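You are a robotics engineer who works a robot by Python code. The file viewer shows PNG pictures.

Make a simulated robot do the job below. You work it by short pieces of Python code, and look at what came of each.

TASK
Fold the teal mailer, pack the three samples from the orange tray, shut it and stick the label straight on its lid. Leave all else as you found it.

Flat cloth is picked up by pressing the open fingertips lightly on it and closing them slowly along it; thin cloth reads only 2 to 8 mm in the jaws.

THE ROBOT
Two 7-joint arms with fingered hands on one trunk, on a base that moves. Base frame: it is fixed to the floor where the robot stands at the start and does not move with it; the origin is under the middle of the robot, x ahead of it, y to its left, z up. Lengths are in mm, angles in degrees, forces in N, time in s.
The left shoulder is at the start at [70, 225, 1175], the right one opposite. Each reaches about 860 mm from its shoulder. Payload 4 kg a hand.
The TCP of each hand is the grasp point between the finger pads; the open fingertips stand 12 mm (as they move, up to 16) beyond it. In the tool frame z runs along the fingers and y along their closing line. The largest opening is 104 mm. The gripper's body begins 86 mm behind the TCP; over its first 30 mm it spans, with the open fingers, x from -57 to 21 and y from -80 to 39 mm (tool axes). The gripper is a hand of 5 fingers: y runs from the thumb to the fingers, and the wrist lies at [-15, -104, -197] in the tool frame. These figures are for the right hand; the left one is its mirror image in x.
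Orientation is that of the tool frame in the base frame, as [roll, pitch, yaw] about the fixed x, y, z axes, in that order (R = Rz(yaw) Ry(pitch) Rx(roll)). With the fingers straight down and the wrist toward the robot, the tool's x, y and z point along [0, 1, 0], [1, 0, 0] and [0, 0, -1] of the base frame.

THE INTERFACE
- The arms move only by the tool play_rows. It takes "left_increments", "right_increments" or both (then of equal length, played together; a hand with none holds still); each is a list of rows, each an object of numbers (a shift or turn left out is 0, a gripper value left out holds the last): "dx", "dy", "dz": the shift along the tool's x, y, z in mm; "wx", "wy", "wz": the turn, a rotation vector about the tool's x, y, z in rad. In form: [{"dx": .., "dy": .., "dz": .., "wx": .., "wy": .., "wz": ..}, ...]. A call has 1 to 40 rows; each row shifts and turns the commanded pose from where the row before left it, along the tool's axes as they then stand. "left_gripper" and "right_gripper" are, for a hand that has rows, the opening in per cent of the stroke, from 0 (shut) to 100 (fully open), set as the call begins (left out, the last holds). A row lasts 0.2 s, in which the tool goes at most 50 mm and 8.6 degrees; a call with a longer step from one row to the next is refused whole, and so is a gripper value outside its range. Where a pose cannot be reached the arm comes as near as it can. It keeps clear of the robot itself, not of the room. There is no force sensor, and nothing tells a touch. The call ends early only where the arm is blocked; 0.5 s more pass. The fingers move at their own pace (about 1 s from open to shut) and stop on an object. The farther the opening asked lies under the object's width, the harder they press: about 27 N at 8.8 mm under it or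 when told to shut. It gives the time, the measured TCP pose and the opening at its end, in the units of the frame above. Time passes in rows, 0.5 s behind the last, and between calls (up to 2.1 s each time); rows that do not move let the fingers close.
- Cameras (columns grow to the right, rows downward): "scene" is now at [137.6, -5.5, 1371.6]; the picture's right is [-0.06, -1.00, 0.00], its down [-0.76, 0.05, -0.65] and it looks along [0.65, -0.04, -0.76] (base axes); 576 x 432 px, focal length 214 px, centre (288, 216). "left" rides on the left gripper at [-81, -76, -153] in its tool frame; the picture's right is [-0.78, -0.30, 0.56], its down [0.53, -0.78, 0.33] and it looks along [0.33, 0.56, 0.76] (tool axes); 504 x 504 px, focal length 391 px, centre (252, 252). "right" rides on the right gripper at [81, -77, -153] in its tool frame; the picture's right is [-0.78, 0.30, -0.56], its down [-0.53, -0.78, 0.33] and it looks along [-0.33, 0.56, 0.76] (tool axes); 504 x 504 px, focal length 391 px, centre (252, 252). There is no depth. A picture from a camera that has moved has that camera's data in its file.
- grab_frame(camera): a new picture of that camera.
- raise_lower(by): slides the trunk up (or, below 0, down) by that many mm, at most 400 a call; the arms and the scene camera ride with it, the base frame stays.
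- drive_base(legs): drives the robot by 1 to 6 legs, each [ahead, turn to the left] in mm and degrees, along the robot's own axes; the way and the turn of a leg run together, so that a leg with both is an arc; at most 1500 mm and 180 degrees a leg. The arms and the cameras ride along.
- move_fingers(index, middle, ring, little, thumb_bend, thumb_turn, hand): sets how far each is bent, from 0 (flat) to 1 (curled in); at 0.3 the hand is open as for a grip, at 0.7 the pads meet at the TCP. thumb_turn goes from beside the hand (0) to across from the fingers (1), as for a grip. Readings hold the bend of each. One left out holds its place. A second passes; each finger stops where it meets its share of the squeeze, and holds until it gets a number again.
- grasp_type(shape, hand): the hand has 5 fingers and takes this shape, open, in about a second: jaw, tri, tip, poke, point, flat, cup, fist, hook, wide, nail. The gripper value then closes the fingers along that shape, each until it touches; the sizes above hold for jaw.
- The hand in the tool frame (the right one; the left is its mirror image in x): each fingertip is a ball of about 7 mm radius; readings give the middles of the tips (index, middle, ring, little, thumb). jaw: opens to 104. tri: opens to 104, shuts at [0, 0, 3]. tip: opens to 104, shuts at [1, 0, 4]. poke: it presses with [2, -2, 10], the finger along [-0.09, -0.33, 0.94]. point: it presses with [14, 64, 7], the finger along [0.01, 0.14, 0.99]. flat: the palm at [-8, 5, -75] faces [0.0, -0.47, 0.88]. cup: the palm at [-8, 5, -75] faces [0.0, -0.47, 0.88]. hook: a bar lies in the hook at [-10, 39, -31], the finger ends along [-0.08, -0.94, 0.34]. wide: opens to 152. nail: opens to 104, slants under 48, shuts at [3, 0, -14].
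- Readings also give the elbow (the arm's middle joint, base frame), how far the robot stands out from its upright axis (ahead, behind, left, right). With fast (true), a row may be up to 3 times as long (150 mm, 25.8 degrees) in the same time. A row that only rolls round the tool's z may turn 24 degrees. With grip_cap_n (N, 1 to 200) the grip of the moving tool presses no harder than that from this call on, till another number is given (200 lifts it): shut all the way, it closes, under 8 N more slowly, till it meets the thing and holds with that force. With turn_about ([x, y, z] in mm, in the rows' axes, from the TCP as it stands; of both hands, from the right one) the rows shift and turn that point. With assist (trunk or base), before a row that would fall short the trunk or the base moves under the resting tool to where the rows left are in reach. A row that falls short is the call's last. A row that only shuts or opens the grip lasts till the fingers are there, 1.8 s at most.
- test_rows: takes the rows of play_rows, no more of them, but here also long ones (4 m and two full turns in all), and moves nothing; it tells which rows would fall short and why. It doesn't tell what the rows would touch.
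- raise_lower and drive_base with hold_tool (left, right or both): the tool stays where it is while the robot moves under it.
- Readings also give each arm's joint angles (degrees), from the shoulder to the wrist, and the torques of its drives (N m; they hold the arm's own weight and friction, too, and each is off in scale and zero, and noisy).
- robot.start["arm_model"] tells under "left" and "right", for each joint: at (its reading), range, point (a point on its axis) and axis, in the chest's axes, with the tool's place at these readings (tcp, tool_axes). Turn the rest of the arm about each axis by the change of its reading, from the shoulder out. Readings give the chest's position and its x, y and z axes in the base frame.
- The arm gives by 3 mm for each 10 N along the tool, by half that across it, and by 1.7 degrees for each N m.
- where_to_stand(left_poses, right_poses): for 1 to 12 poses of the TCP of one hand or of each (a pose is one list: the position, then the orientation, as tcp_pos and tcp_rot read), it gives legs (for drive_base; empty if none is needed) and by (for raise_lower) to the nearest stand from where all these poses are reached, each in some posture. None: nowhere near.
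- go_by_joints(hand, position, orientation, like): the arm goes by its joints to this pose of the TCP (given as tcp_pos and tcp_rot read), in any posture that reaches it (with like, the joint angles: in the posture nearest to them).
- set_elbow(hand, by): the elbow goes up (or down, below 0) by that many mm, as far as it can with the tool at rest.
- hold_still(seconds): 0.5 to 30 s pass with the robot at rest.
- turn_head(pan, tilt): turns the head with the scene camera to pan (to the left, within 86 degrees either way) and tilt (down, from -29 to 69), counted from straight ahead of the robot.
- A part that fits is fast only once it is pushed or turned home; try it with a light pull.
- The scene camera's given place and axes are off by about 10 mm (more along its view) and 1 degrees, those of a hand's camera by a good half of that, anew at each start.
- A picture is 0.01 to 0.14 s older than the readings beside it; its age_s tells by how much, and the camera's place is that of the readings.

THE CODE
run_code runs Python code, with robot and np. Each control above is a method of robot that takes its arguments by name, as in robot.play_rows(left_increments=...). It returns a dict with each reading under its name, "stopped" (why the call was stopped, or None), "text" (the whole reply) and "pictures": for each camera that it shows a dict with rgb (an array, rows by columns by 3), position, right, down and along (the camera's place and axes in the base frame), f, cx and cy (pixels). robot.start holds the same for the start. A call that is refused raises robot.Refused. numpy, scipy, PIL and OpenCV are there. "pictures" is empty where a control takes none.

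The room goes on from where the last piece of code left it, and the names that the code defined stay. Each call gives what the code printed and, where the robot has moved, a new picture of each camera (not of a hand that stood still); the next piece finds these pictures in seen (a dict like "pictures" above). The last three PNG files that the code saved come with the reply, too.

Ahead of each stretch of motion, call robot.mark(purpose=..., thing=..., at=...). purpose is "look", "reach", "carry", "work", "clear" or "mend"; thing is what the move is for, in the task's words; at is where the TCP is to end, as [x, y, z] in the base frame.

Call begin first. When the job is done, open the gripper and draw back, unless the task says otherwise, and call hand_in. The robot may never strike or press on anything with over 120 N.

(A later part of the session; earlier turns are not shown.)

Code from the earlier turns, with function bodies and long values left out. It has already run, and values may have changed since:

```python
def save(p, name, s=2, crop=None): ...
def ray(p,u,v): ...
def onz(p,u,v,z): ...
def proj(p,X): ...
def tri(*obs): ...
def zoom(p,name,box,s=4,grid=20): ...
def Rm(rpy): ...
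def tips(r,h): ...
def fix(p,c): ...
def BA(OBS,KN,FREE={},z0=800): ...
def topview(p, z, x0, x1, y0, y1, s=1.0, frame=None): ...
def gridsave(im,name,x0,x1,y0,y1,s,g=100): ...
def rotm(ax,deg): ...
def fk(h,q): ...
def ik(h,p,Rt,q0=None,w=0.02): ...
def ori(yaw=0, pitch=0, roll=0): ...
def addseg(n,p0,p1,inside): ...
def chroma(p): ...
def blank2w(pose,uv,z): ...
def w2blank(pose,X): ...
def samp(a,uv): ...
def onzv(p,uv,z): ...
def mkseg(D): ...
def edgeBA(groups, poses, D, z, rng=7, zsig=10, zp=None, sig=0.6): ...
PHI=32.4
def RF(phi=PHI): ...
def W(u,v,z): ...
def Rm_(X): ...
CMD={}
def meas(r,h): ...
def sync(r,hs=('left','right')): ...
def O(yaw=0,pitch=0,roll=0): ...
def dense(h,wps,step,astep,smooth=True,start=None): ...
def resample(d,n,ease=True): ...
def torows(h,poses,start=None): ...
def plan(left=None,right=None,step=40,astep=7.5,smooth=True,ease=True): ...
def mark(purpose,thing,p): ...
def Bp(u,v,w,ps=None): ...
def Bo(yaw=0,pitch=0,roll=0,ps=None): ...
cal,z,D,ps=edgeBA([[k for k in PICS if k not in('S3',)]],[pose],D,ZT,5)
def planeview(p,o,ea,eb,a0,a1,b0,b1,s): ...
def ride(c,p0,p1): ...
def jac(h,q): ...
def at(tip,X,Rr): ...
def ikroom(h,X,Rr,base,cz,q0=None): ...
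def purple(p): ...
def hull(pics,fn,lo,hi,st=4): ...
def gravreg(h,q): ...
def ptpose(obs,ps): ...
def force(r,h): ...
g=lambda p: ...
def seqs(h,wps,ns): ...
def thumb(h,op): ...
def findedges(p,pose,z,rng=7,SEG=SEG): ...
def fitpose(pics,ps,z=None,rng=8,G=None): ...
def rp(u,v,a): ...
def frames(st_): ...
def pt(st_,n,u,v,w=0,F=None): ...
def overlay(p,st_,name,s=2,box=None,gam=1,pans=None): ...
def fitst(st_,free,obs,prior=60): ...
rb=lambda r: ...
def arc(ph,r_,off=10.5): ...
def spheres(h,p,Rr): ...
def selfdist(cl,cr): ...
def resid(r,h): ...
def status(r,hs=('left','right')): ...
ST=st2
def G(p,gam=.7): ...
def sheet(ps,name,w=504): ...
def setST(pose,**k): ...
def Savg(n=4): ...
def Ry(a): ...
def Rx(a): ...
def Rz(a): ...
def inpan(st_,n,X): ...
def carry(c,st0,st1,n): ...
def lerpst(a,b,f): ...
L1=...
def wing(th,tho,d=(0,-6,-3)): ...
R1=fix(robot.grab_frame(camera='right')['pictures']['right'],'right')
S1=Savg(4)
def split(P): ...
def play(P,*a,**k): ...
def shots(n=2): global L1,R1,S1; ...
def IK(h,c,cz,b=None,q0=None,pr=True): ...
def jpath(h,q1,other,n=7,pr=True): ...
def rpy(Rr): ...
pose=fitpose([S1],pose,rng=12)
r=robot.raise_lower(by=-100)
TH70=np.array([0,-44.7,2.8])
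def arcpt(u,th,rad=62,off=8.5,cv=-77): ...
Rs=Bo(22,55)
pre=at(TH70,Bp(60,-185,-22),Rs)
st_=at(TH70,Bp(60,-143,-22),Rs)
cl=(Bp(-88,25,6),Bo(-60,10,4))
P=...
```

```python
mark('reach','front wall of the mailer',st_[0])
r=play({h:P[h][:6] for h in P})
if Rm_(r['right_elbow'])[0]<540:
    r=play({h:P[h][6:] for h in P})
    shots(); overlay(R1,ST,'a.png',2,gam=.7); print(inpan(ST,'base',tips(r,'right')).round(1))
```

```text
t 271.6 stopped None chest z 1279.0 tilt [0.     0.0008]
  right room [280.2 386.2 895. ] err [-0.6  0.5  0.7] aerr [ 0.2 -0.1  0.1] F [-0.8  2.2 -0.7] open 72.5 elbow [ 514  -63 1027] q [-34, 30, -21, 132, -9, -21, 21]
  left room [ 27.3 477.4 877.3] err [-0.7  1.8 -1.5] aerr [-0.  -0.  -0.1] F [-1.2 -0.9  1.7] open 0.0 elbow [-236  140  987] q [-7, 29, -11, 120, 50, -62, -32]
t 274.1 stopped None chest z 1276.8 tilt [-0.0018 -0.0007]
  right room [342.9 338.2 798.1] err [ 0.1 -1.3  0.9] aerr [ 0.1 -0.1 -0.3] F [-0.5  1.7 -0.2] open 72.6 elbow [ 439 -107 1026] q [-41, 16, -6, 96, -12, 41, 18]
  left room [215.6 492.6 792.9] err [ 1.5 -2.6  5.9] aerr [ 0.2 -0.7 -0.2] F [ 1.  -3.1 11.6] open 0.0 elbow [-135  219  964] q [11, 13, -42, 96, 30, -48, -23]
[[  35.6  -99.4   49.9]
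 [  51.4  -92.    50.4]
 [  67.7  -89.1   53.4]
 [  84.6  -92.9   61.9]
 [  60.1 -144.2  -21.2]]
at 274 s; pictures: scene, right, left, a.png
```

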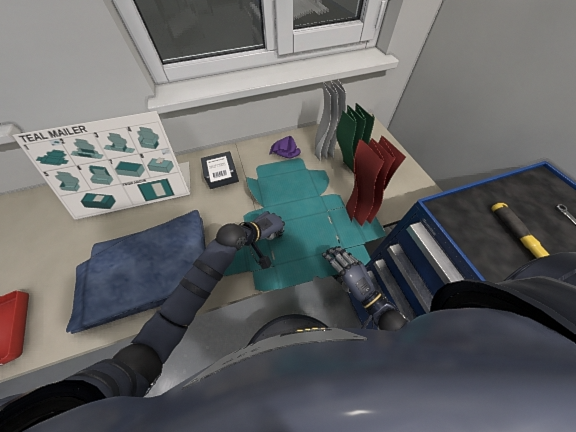

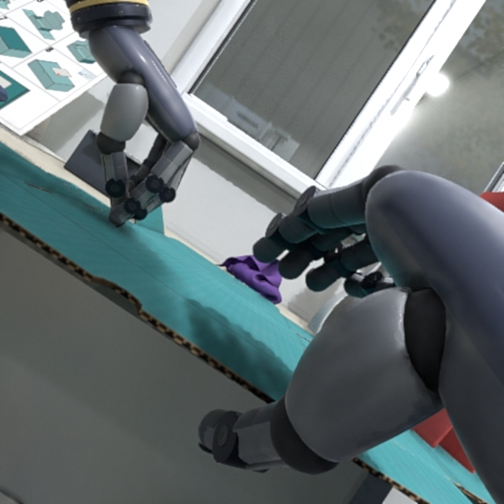

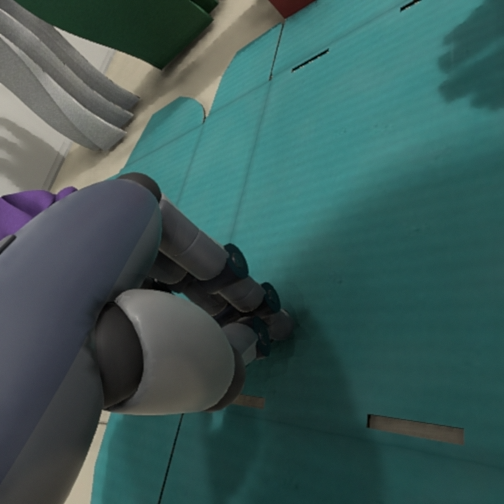

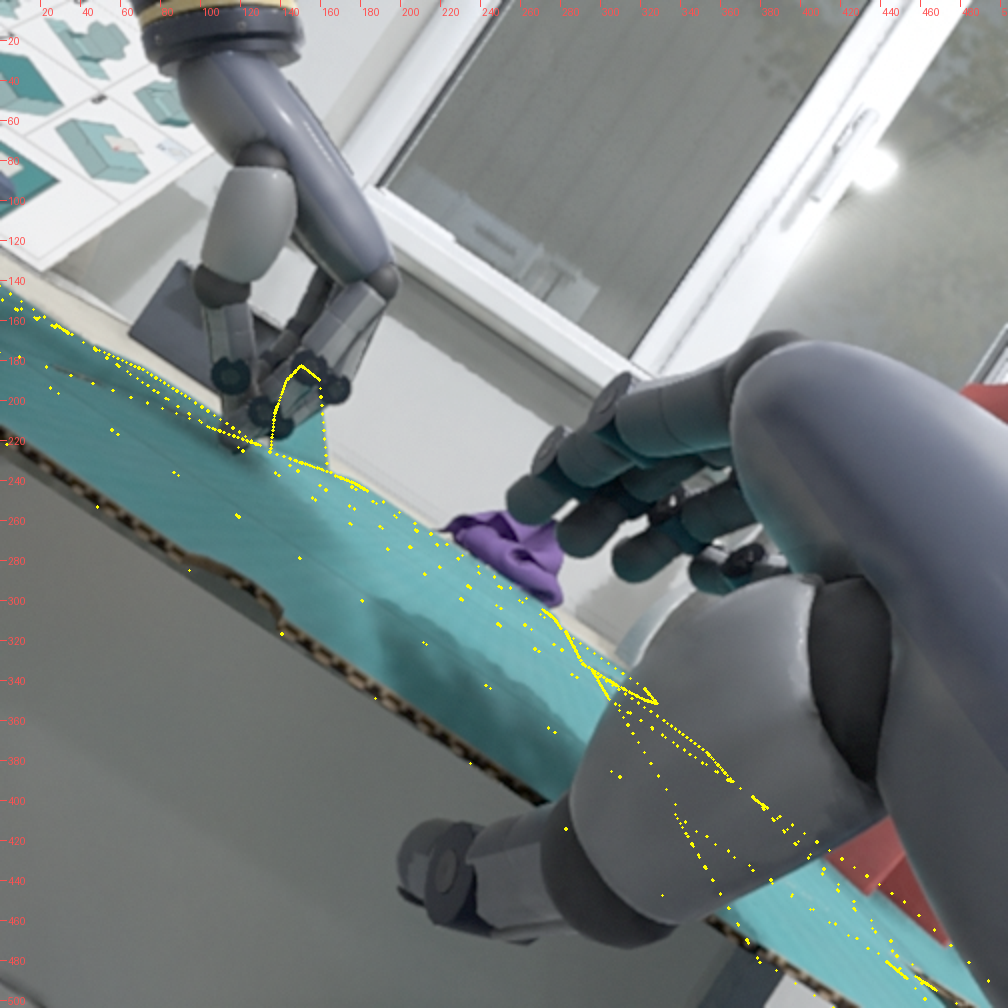

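```python
def Rp_(th): return Bo(22,np.interp(th,[0,40,120,170],[55,52,28,20]))
arc=[at(TH70,arcpt(60,th,rad=np.interp(th,[0,40,70],[65,63,60])),Rp_(th)) for th in range(0,121,15)]
cl2=(Bp(-88,25,2),cl[1])
P={'right':seqs('right',[arc],[10]),'left':seqs('left',[cl2,cl2],[1,9])}
mark('work','front wall of the mailer',arc[-1][0])
r=play(P)
shots(); st=dict(ST,front=120); overlay(R1,st,'a.png',2,gam=.7); overlay(S1,st,'b.png',4,(180,130,420,360)); print(inpan(st,'front',tips(r,'right')).round(1))
```

```text
t 276.6 stopped None chest z 1277.4 tilt [-0.002  -0.0013]
  right room [345.  439.9 858.9] err [ 0.6 -2.1 -0.3] aerr [ 0.   0.2 -0.1] F [ 2.8 -5.6  1.7] open 71.1 elbow [ 559   -1 1023] q [-22, 39, -20, 122, -2, -23, 29]
  left room [216.6 496.  792.9] err [2.4 0.8 9.9] aerr [ 0.8 -0.9  0. ] F [ 0.7  0.  16.8] open 0.0 elbow [-135  224  963] q [11, 13, -42, 95, 30, -48, -23]
[[  26.2 -204.2   30.8]
 [  42.  -207.8   37.4]
 [  57.6 -213.6   39.3]
 [  72.7 -224.4   34.1]
 [  58.  -137.4   -8.7]]
at 277 s; pictures: scene, right, left, a.png, b.png
```

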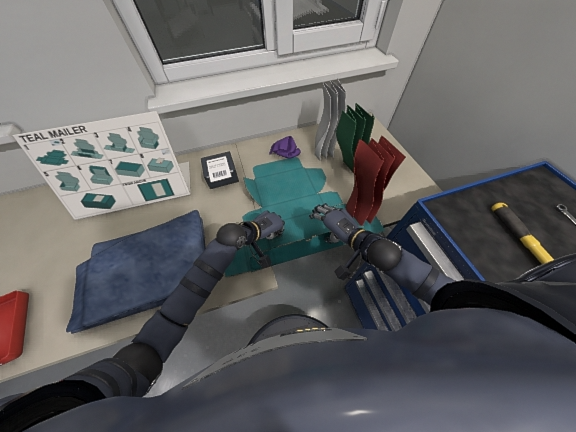

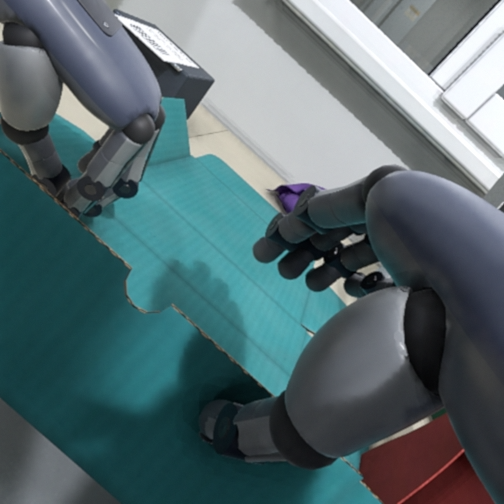

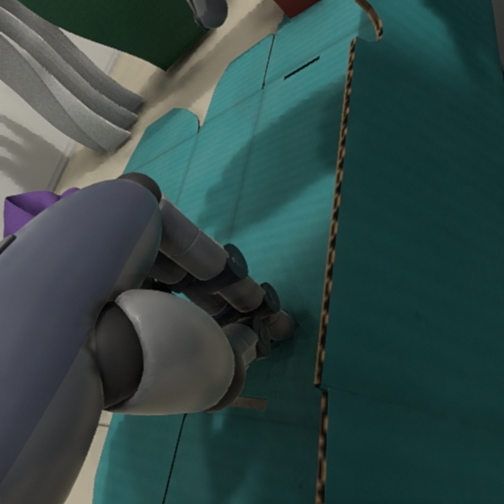

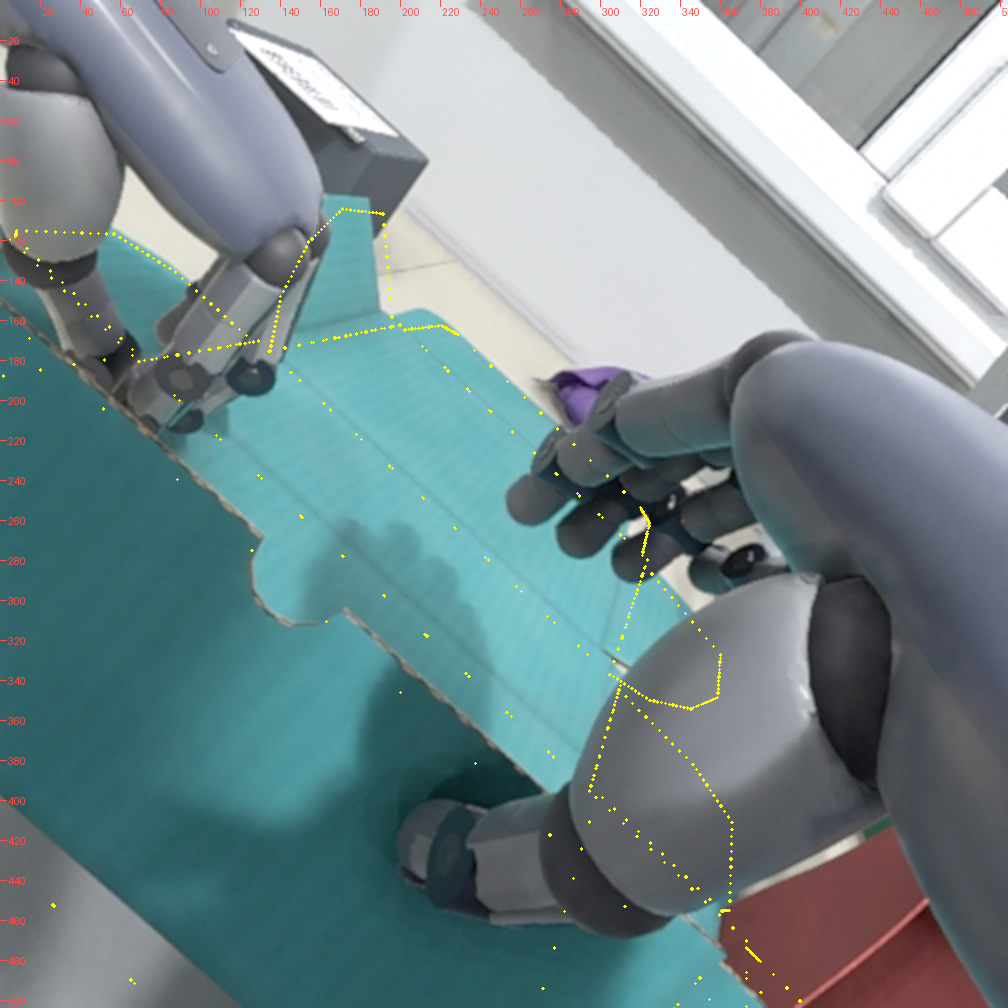

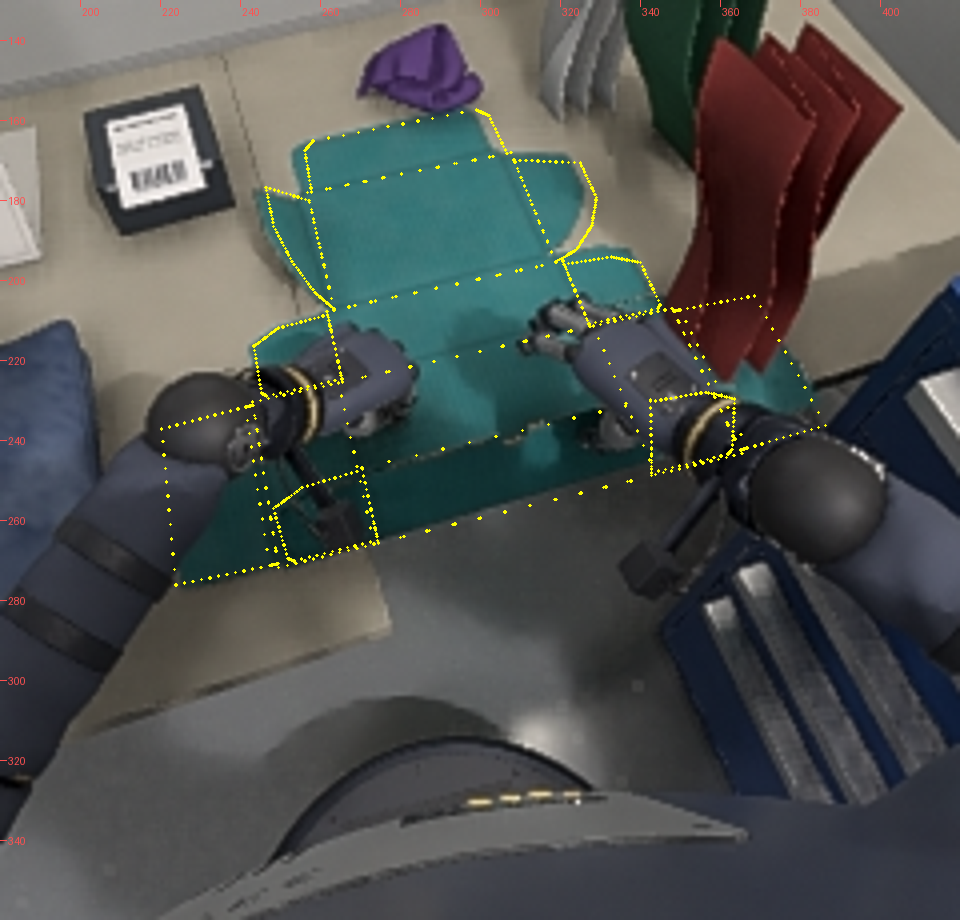

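```python
pose=fitpose([S1,L1],rp(300,468,-2),rng=8,G=mkseg(D)); setST(pose)
wp=[at(TH70,arcpt(56,th,rad=60),Bo(20,30)) for th in (100,85,70)]
r=play({'right':seqs('right',[wp],[4])})
shots(); st=dict(ST,front=85); overlay(L1,st,'a.png',2,gam=.7); overlay(R1,st,'b.png',2,gam=.7)
```

```text
pose room [305.  472.3] rel -1.45 n [54, 20] rms 0.67
t 278.6 stopped None chest z 1277.4 tilt [-0.0019 -0.0008]
  right room [346.1 404.1 856. ] err [-0.4  3.2 -1.7] aerr [-0.  -0.2 -0. ] F [-0.3 -1.2  0.1] open 74.1 elbow [ 549  -46 1038] q [-32, 37, -16, 124, -6, -16, 29]
at 279 s; pictures: scene, right, a.png, b.png
```

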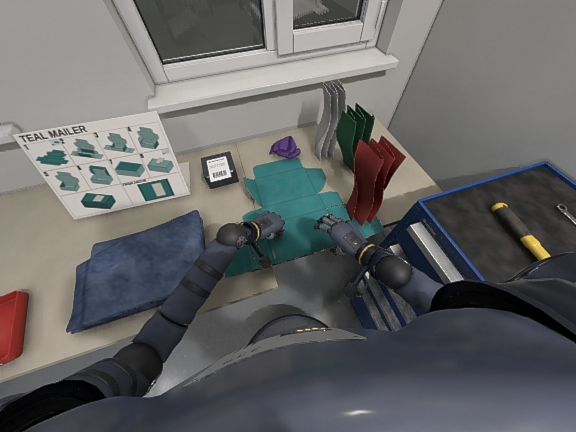

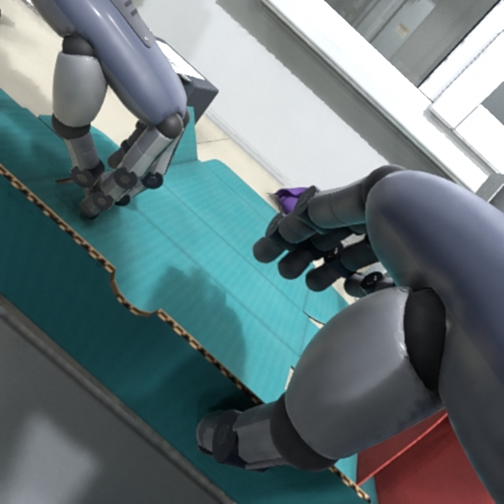

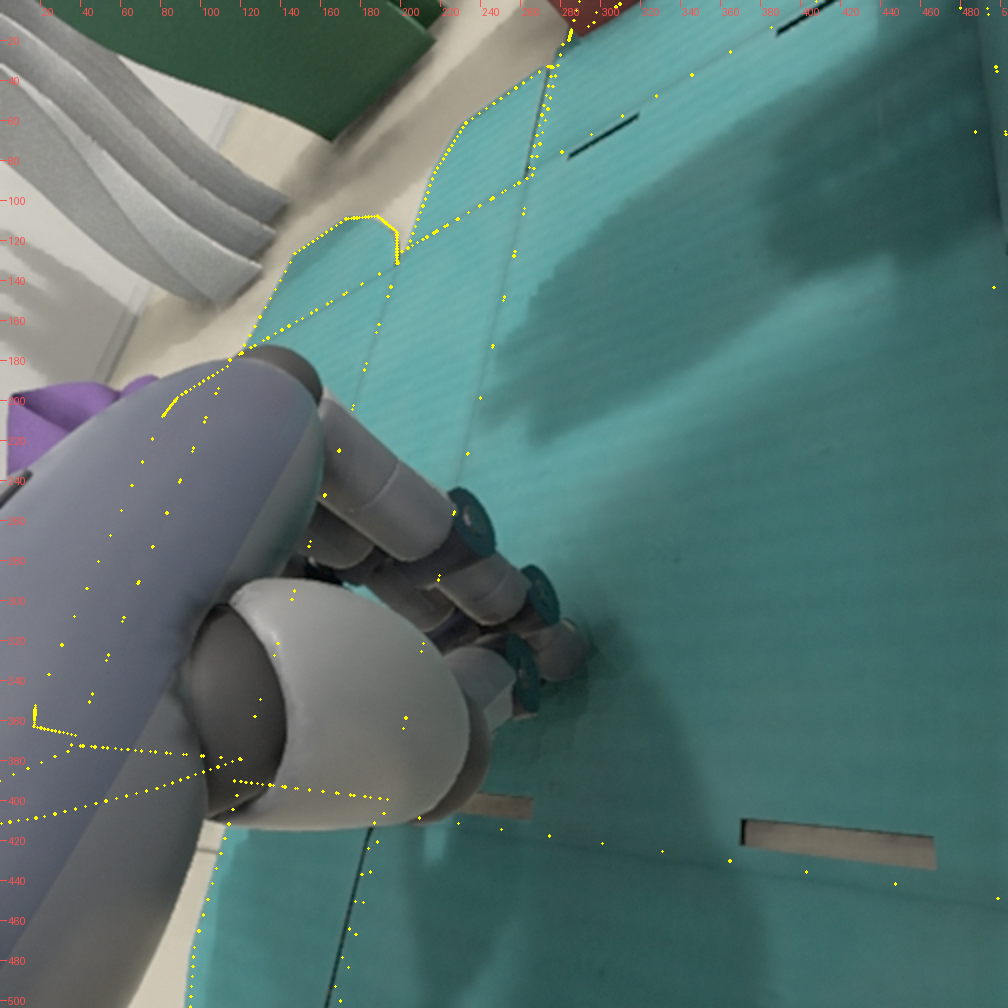

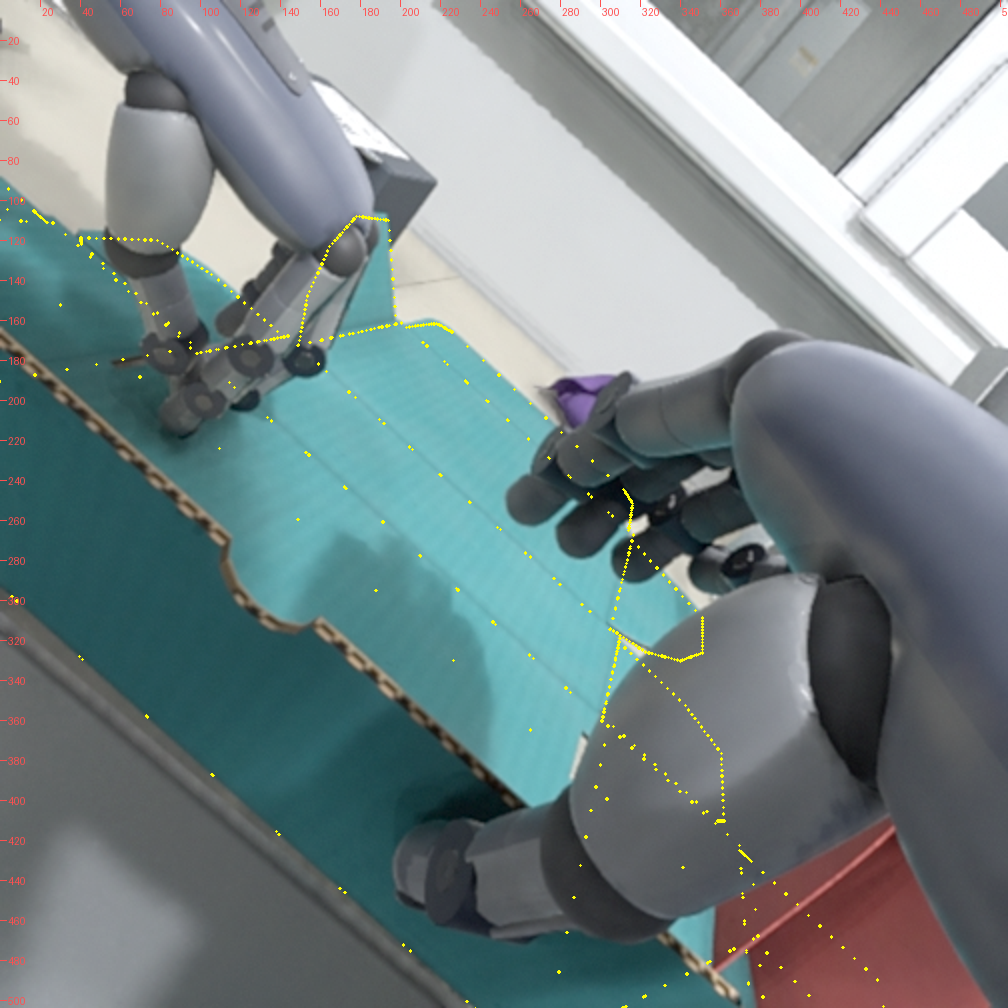

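```python
obs=[(R1,('front',-11,-153,0),(115,268)),(R1,('front',11,-153,0),(160,309)),(R1,('front',117.5,-153,0),(371,500))]
st=fitst(dict(ST,front=75),['front'],obs)
print(inpan(st,'front',tips(r,'right'))[4].round(1))
overlay(R1,st,'b.png',2,gam=.7,pans=['front','base','eFR']); overlay(S1,st,'a.png',5,(210,190,400,300))
```

```text
{'front': 74.3} res [12.   7.3 10.5  5.5  5.8  0.3]
[  56.  -131.6  -11.5]
at 279 s; pictures: b.png, a.png
```

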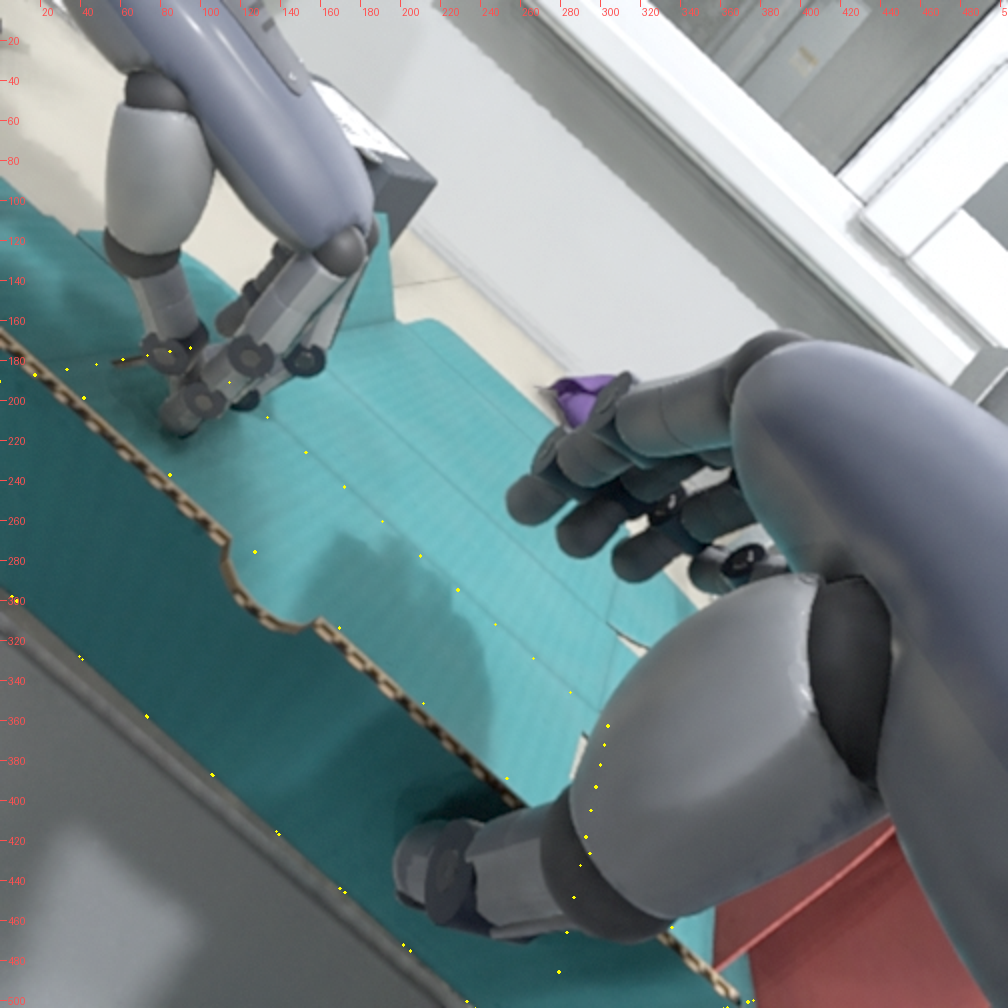

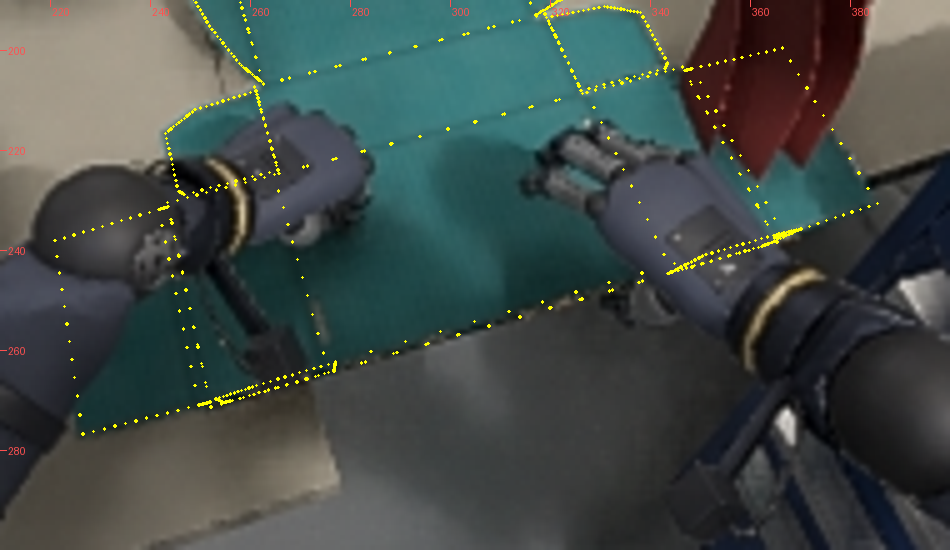

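```python
arc=[at(TH70,arcpt(34,th,rad=60),Rp_(th)) for th in (75,90,105,120,135,149)]
print(selfdist(CMD['left'],arc[-1]))
mark('work','front wall of the mailer',arc[-1][0])
r=play({'right':seqs('right',[[at(TH70,arcpt(45,69,rad=60),Bo(21,32))]+arc],[7])})
shots(); Ra=R1; ra=r
wp=[at(TH70,arcpt(34,th,rad=62),Bo(22,26)) for th in (130,110,90,70)]
overlay(R1,dict(ST,front=147),'a.png',2,gam=.7); overlay(S1,dict(ST,front=147),'b.png',5,(210,140,400,300))
```

```text
(53, 'idxMCP', 'idxPIP')
t 280.7 stopped None chest z 1277.4 tilt [-0.0033 -0.0012]
  right room [324.6 477.3 845. ] err [ 0.4 -1.6  7. ] aerr [-0.9 -0.  -0.4] F [ 1.7 -9.9  9.5] open 74.1 elbow [ 567   61 1014] q [-7, 39, -31, 117, 5, -32, 28]
at 281 s; pictures: scene, right, a.png, b.png
```

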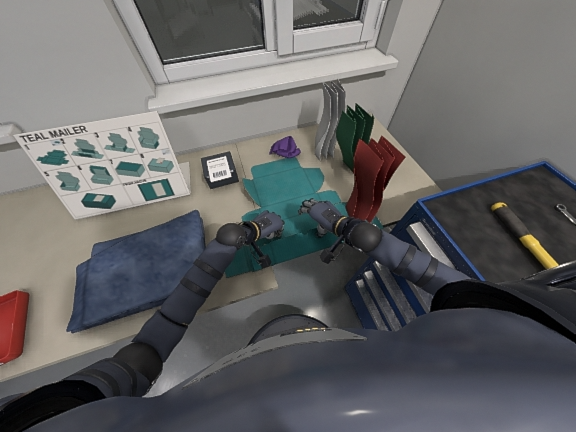

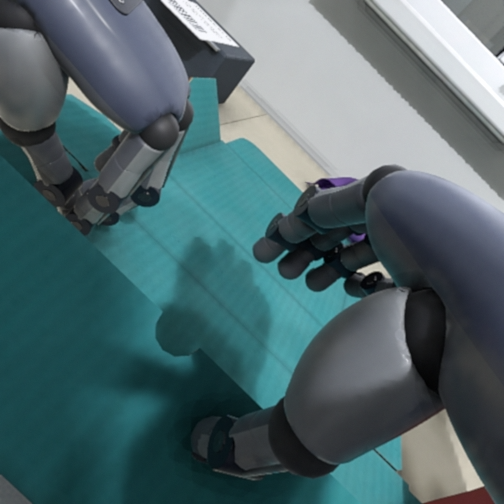

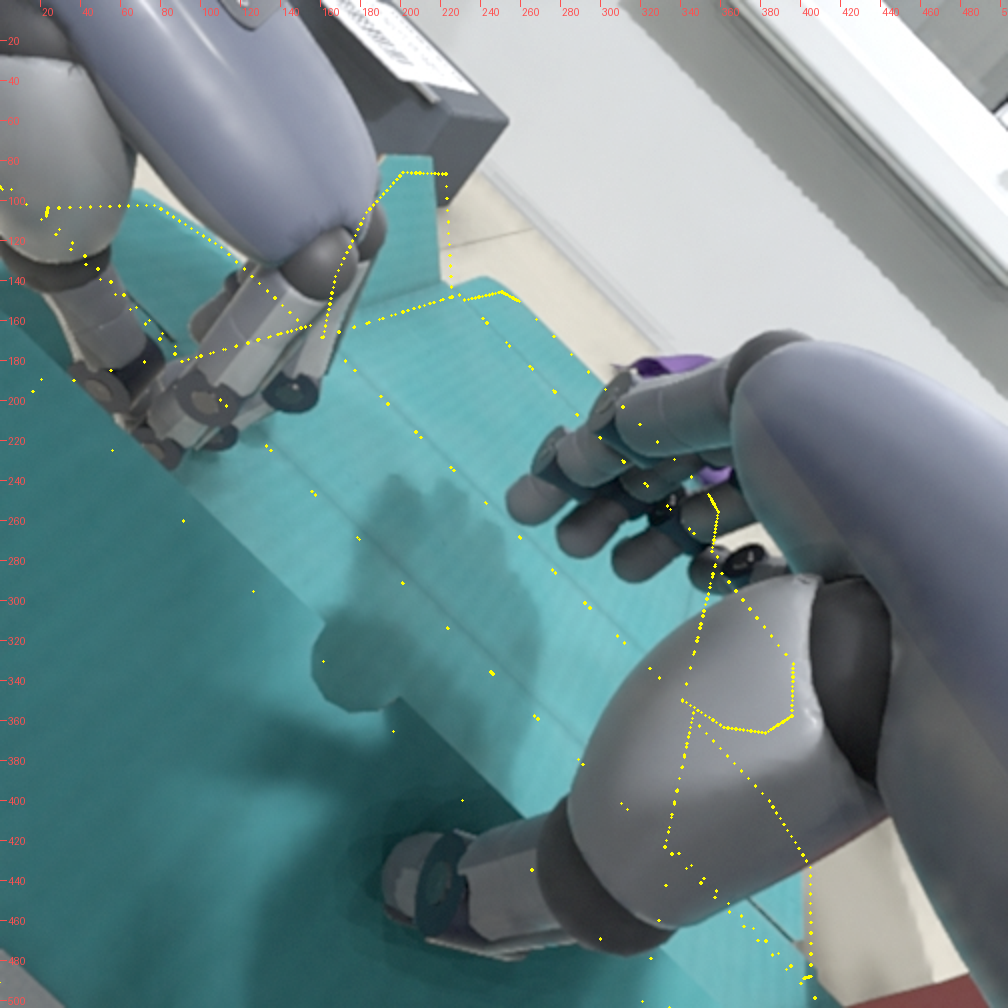

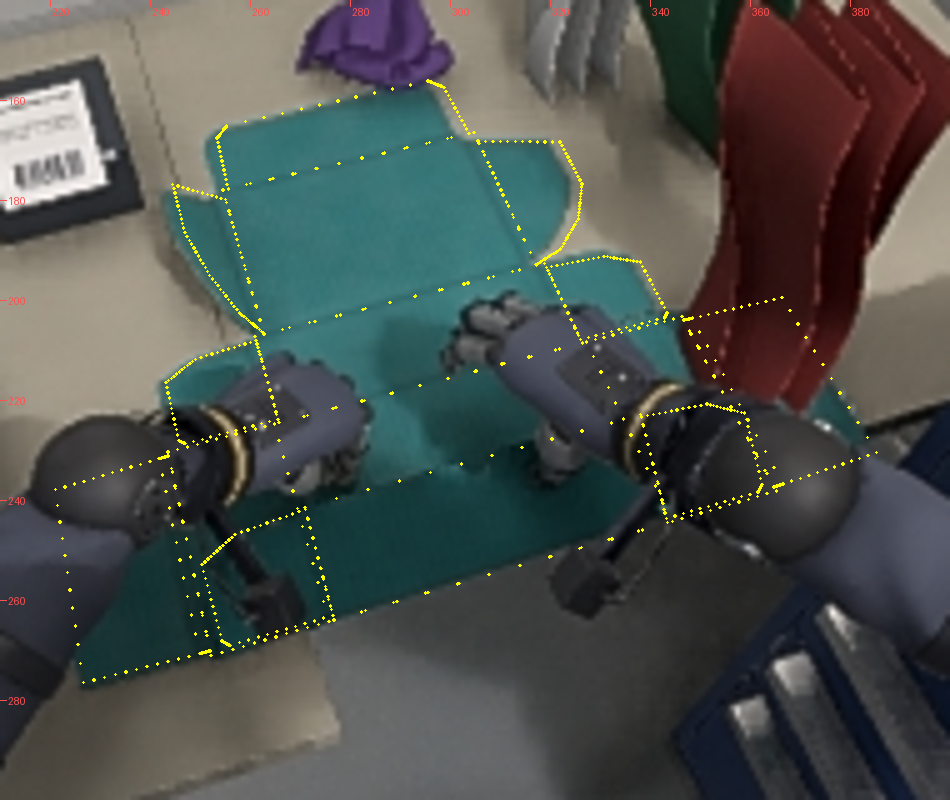

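```python
status(r,['left'])
obs=[(R1,('front',-11,-153,-3),(163,311)),(R1,('front',11,-153,-3),(200,348)),(R1,('lid',-110.5,297),(220,141)),(R1,('wL',-177,275),(215,78)),(S1,('iL',-280,-70.6),(226,277.5)),(S1,('wR',177,275),(319.5,168.5)),(S1,('wR',177,225),(324,177)),(S1,('lid',110.5,157),(316,192.5))]
st=fitst(dict(ST,front=138),['u','v','a','front'],obs); print(inpan(st,'front',tips(r,'right'))[4].round(1))
pose=rp(st['u'],st['v'],st['a']); setST(pose)
wp=[at(TH70,arcpt(34,th,rad=62),Bo(18,28)) for th in (125,105,85,60)]
r=play({'right':seqs('right',[wp],[5])})
shots(); overlay(R1,dict(ST,front=80),'a.png',2,gam=.7,pans=['front','base','eFR','eFL'])
```

```text
t 280.7 stopped None chest z 1277.4 tilt [-0.0033 -0.0012]
  left room [215.5 496.9 794.8] err [ 1.3  1.7 11.8] aerr [ 1.  -0.9  0.1] F [ 1.8  4.1 14.4] open 0.0 elbow [-135  224  963] q [11, 13, -42, 95, 30, -47, -23]
{'u': 299.4, 'v': 478.6, 'a': -0.1, 'front': 139.7} res [-0.7  0.3  0.3  0.1 -0.4 -0.5  0.9  0.9 -0.6 -0.5 -1.  -1.1 -1.  -1.3
 -1.8 -0.6]
[  37.8 -131.7  -10. ]
t 282.2 stopped None chest z 1277.0 tilt [-0.0015 -0.0005]
  right room [322.2 400.3 852.3] err [ 0.8  0.8 -0.1] aerr [ 0.3  0.2 -0. ] F [0.3 0.2 0.6] open 74.0 elbow [ 530  -46 1030] q [-31, 34, -20, 125, -10, -21, 29]
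at 282 s; pictures: scene, right, a.png
```

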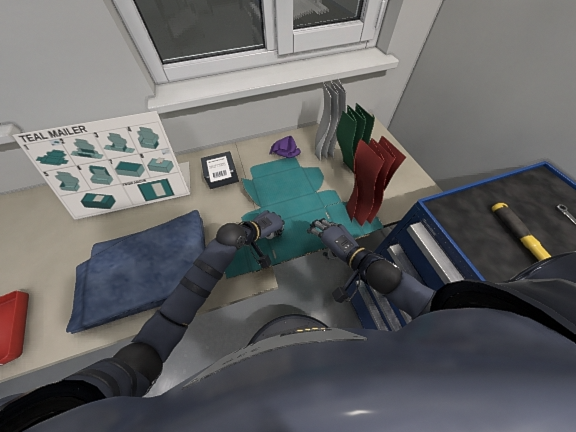

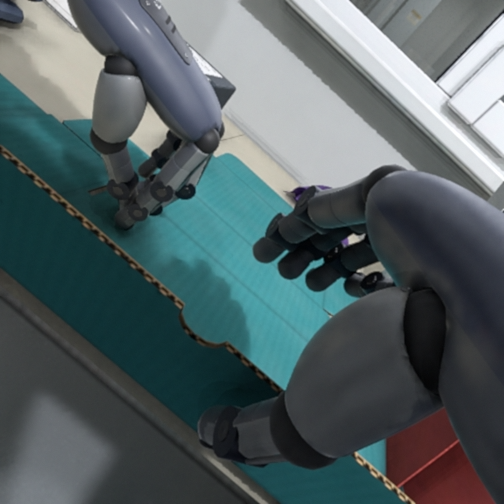

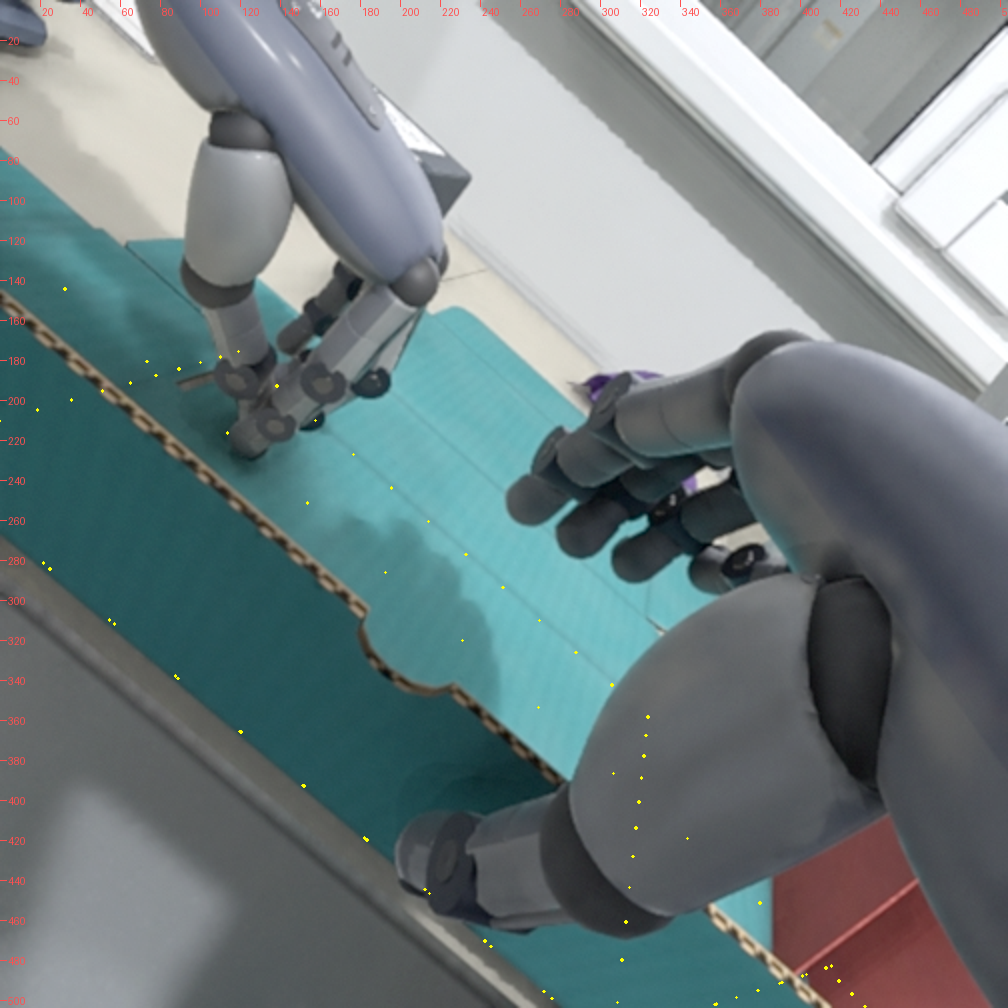

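```python
obs=[(R1,('front',-11,-153,0),(184,303)),(R1,('front',11,-153,0),(227,341))]
st=fitst(dict(ST,front=70),['front','u'],obs); print(inpan(st,'front',tips(r,'right'))[4].round(1))
overlay(S1,st,'a.png',5,(210,190,400,300)); overlay(L1,st,'b.png',2,gam=.7)
```

```text
{'front': 72.5, 'u': 301.9} res [ 0.6  0.7 -0.7 -0.6]
[  32.  -133.9  -19.5]
at 282 s; pictures: a.png, b.png
```

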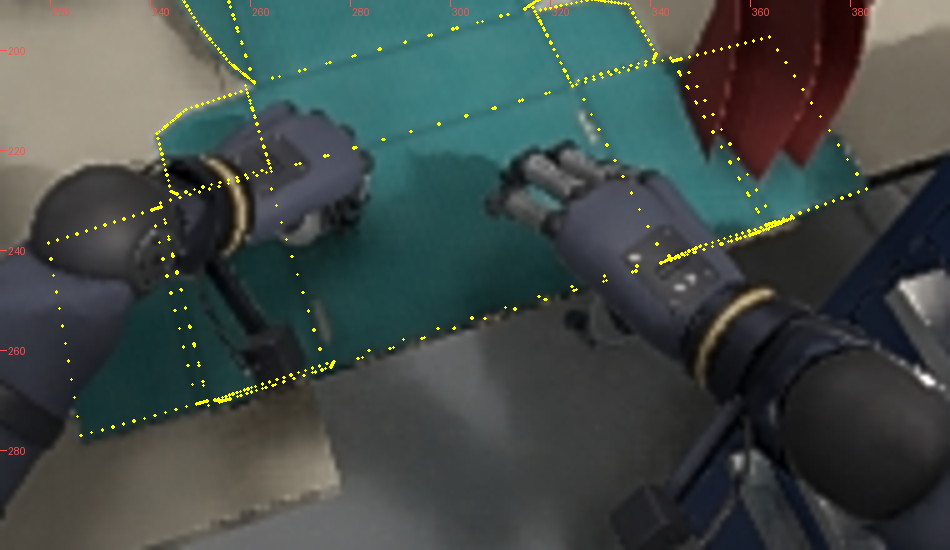

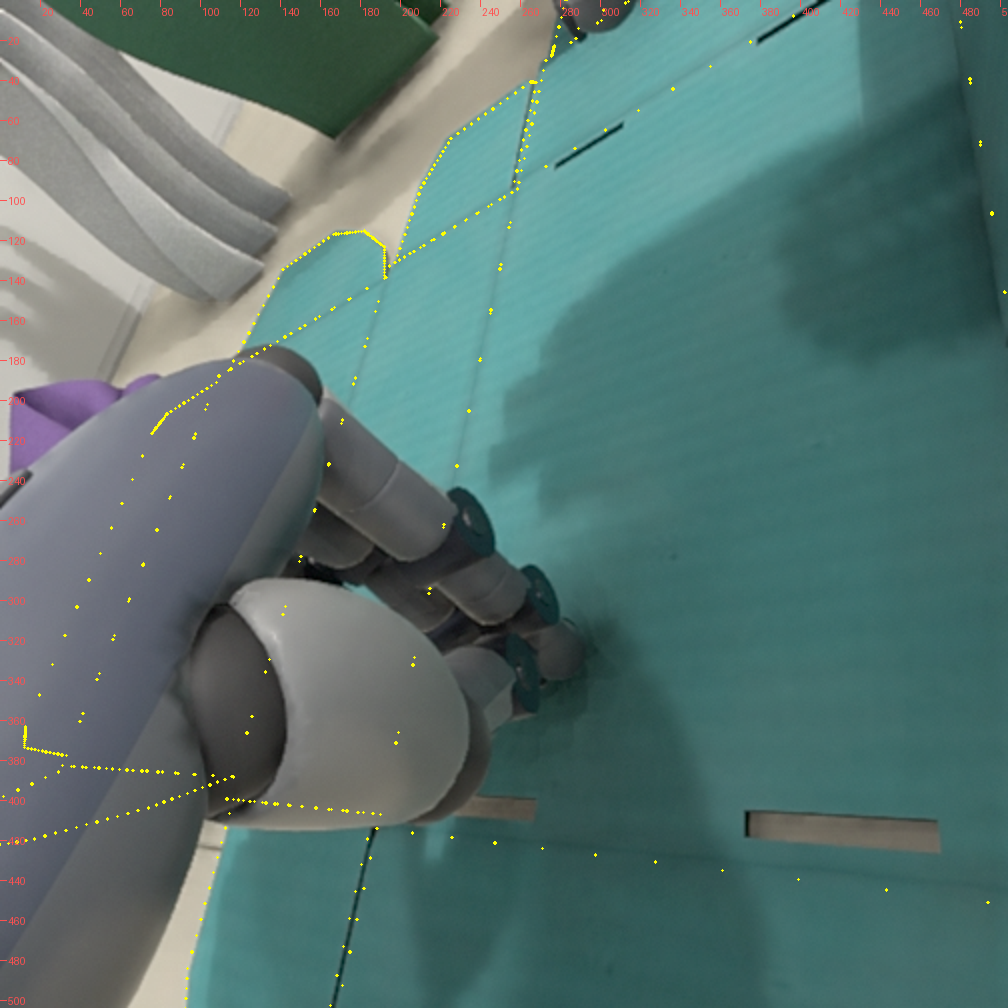

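```python
pose=rp(301,478.6,-0.1); setST(pose,front=72)
def Rq(th): return Bo(9,np.interp(th,[60,125],[28,24]))
up=[at(TH70,arcpt(32,th,rad=60),Rq(th)) for th in (75,90,105,124)]; dn=[at(TH70,arcpt(32,th,rad=61),Rq(th)) for th in (105,85,62)]
print(min(selfdist(CMD['left'],c) for c in up))
P={'right':seqs('right',[up,up[-1],dn],[5,15,4])}
t=play(P,test=True)
if 'short' not in t['text']:
    mark('work','front wall of the mailer',up[-1][0])
    r=play(P); shots(); overlay(R1,dict(ST,front=90),'a.png',2,gam=.7,pans=['front','base','eFR','eFL'])
```

```text
(66, 'idxMCP', 'idxPIP')
24 rows: every row is in reach
right fingertips at the last pose, as now bent (base frame): [[542.0, -29.0, 869.0], [554.0, -41.0, 869.0], [564.0, -55.0, 873.0], [569.0, -69.0, 885.0], [489.0, -84.0, 829.0]]
t 287.4 stopped None chest z 1277.1 tilt [-0.0016 -0.0006]
  right room [327.7 402.8 852.6] err [ 0.8 -0.3 -0.1] aerr [ 0.   0.1 -0.1] F [ 0.1  0.3 -0. ] open 74.2 elbow [ 481  -61 1011] q [-33, 24, -17, 126, -18, -26, 31]
at 287 s; pictures: scene, right, a.png
```

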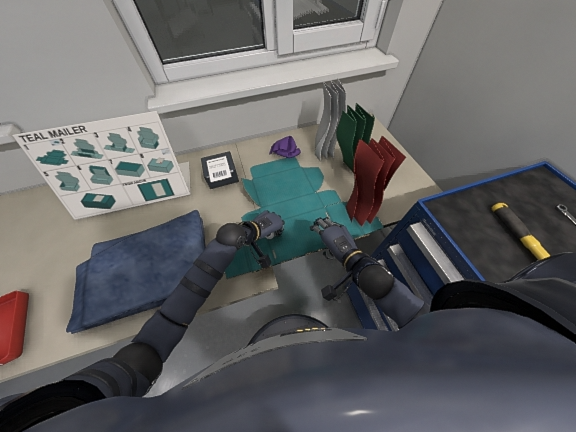

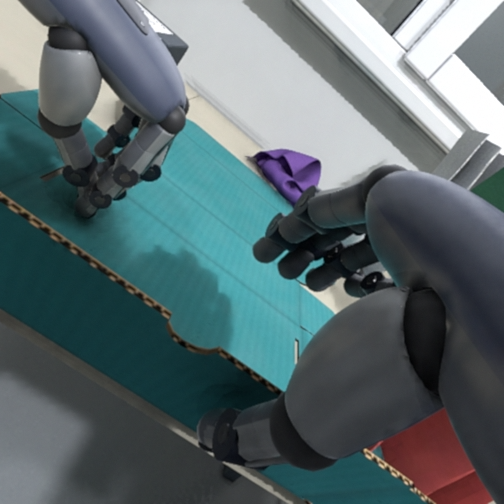

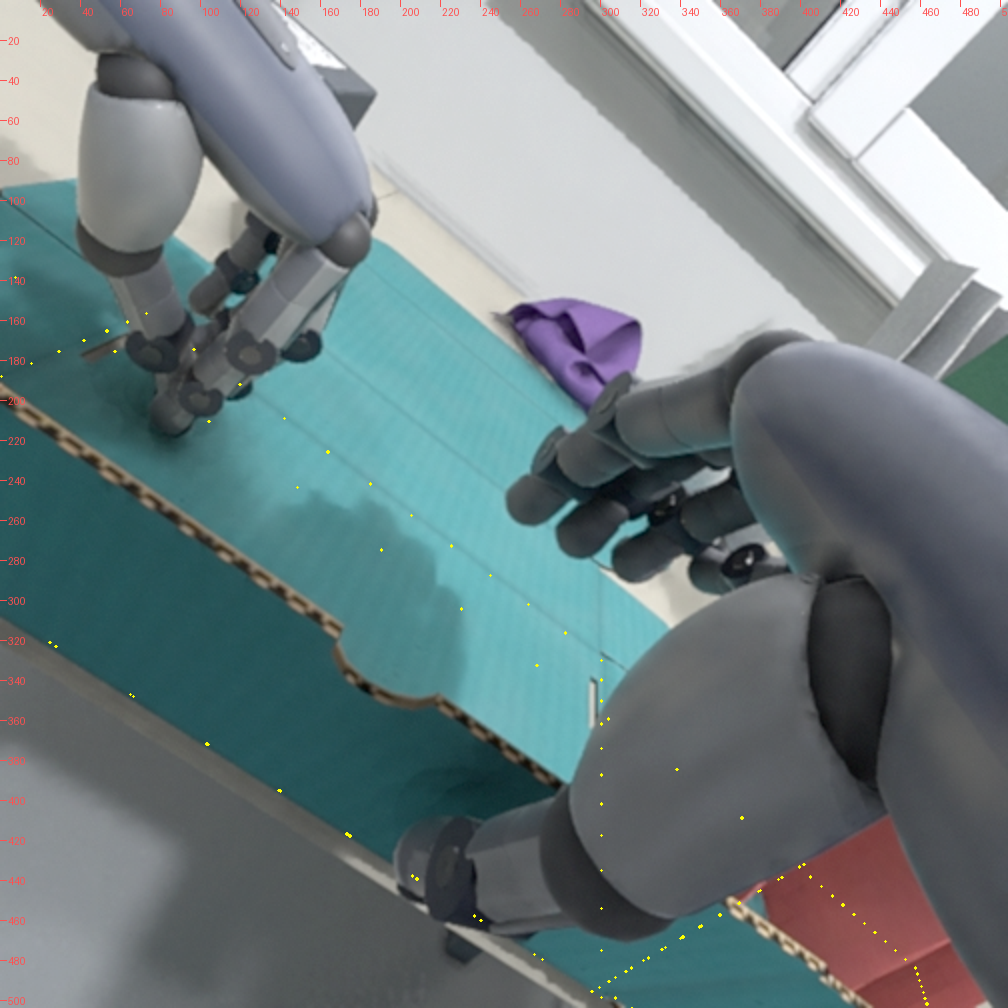

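```python
obs=[(R1,('front',-11,-153,0),(171,313)),(R1,('front',11,-153,0),(219,347))]
st=fitst(dict(ST,front=70),['front','u'],obs); print(inpan(st,'front',tips(r,'right'))[4].round(1))
pose=fitpose([S1,L1],pose,rng=6)
zoom(G(S1),'a.png',(150,130,400,300),4)
```

```text
{'front': 72.3, 'u': 302.2} res [ 0.6  0.4 -0.7 -0.4]
[  31.2 -134.6  -19.6]
pose room [304.8 477.4] rel 0.59 n [55, 24] rms 0.61
at 287 s; pictures: a.png
```

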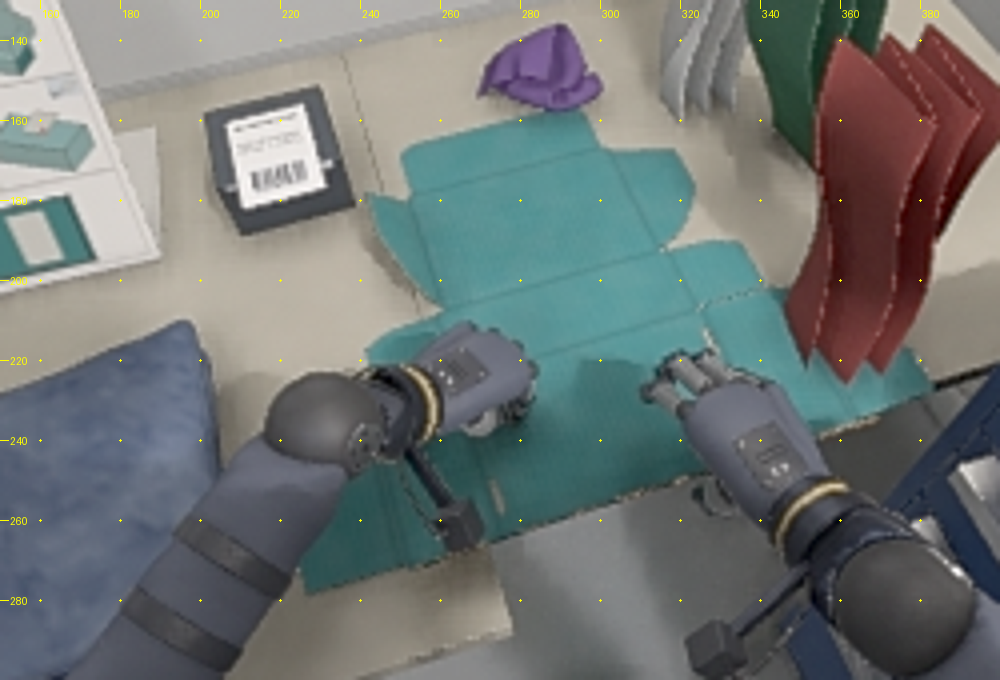

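```python
pose=rp(302.5,478,0.2); setST(pose,front=72,wL=57)
st0=dict(ST)
def wingpose(th,rho,w=41,v=222,back=0):
    c0=(pt(st0,'wL',-110.5-w,v,-1.5),Bo(-90,34)@Ry(rho))
    c=carry(c0,st0,dict(st0,back=th),'wL'); return (c[0]-back*c[1][:,2],c[1])
cr=(Bp(72,-2,3),Bo(14,10,-3))
Pa={'left':seqs('left',[[(Bp(-110,30,50),Bo(-64,12,6)),(Bp(-185,130,85),Bo(-80,28,20)),wingpose(0,26,back=48)],wingpose(0,26)],[9,3]),
    'right':seqs('right',[(CMD['right'][0]+W(6,-3,38),Bo(10,22)),[(Bp(66,-25,85),Bo(13,13,-2)),(Bp(72,-2,25),cr[1])],cr,cr],[2,6,2,2])}
print([selfdist(a,b)[0] for a,b in zip(Pa['left'],Pa['right'])])
t=play(Pa,test=True)
arc=[wingpose(th,26-50*th/98) for th in np.linspace(0,98,9)[1:]]
print([selfdist(a,cr)[0] for a in arc])
t=play(plan(left=[Pa['left'][8],Pa['left'][-1]]+arc,step=50,astep=8,smooth=False,ease=False),test=True)
q=None
for a in [wingpose(0,26)]+arc[1::2]: q=IK('left',a,1277,q0=q)
IK('right',cr,1277)
```

```text
[99, 111, 134, 160, 186, 213, 222, 229, 235, 233, 230, 227]
12 rows: every row is in reach
left fingertips at the last pose, as now bent (base frame): [[679.0, 229.0, 808.0], [691.0, 240.0, 816.0], [699.0, 252.0, 825.0], [701.0, 264.0, 840.0], [682.0, 235.0, 816.0]]
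right fingertips at the last pose, as now bent (base frame): [[629.0, -25.0, 787.0], [642.0, -36.0, 788.0], [653.0, -48.0, 792.0], [662.0, -59.0, 806.0], [574.0, -92.0, 773.0]]
[222, 211, 200, 189, 180, 172, 146, 121]
14 rows: every row is in reach
left fingertips at the last pose, as now bent (base frame): [[515.0, 127.0, 911.0], [520.0, 124.0, 928.0], [521.0, 122.0, 945.0], [514.0, 119.0, 962.0], [512.0, 125.0, 920.0]]
left [33, 0, -2, 41, 83, -59, -122] e 0.1 elbow [ -57  335 1013] wrist [-22 626 909]
left [25, 5, -11, 63, 88, -60, -123] e 0.0 elbow [-91 298 988] wrist [-28 600 953]
left [17, 12, -16, 83, 87, -58, -126] e 0.0 elbow [-129  258  973] wrist [-29 552 990]
left [8, 18, -21, 101, 82, -52, -130] e 0.0 elbow [-169  211  968] wrist [ -25  483 1010]
left [0, 28, -31, 113, 73, -37, -135] e 0.0 elbow [-219  169  980] wrist [ -15  402 1001]
right [-10, 26, -19, 109, 13, -43, 7] e 0.0 elbow [507  49 980] wrist [414 345 961]
at 287 s; pictures: scene
```

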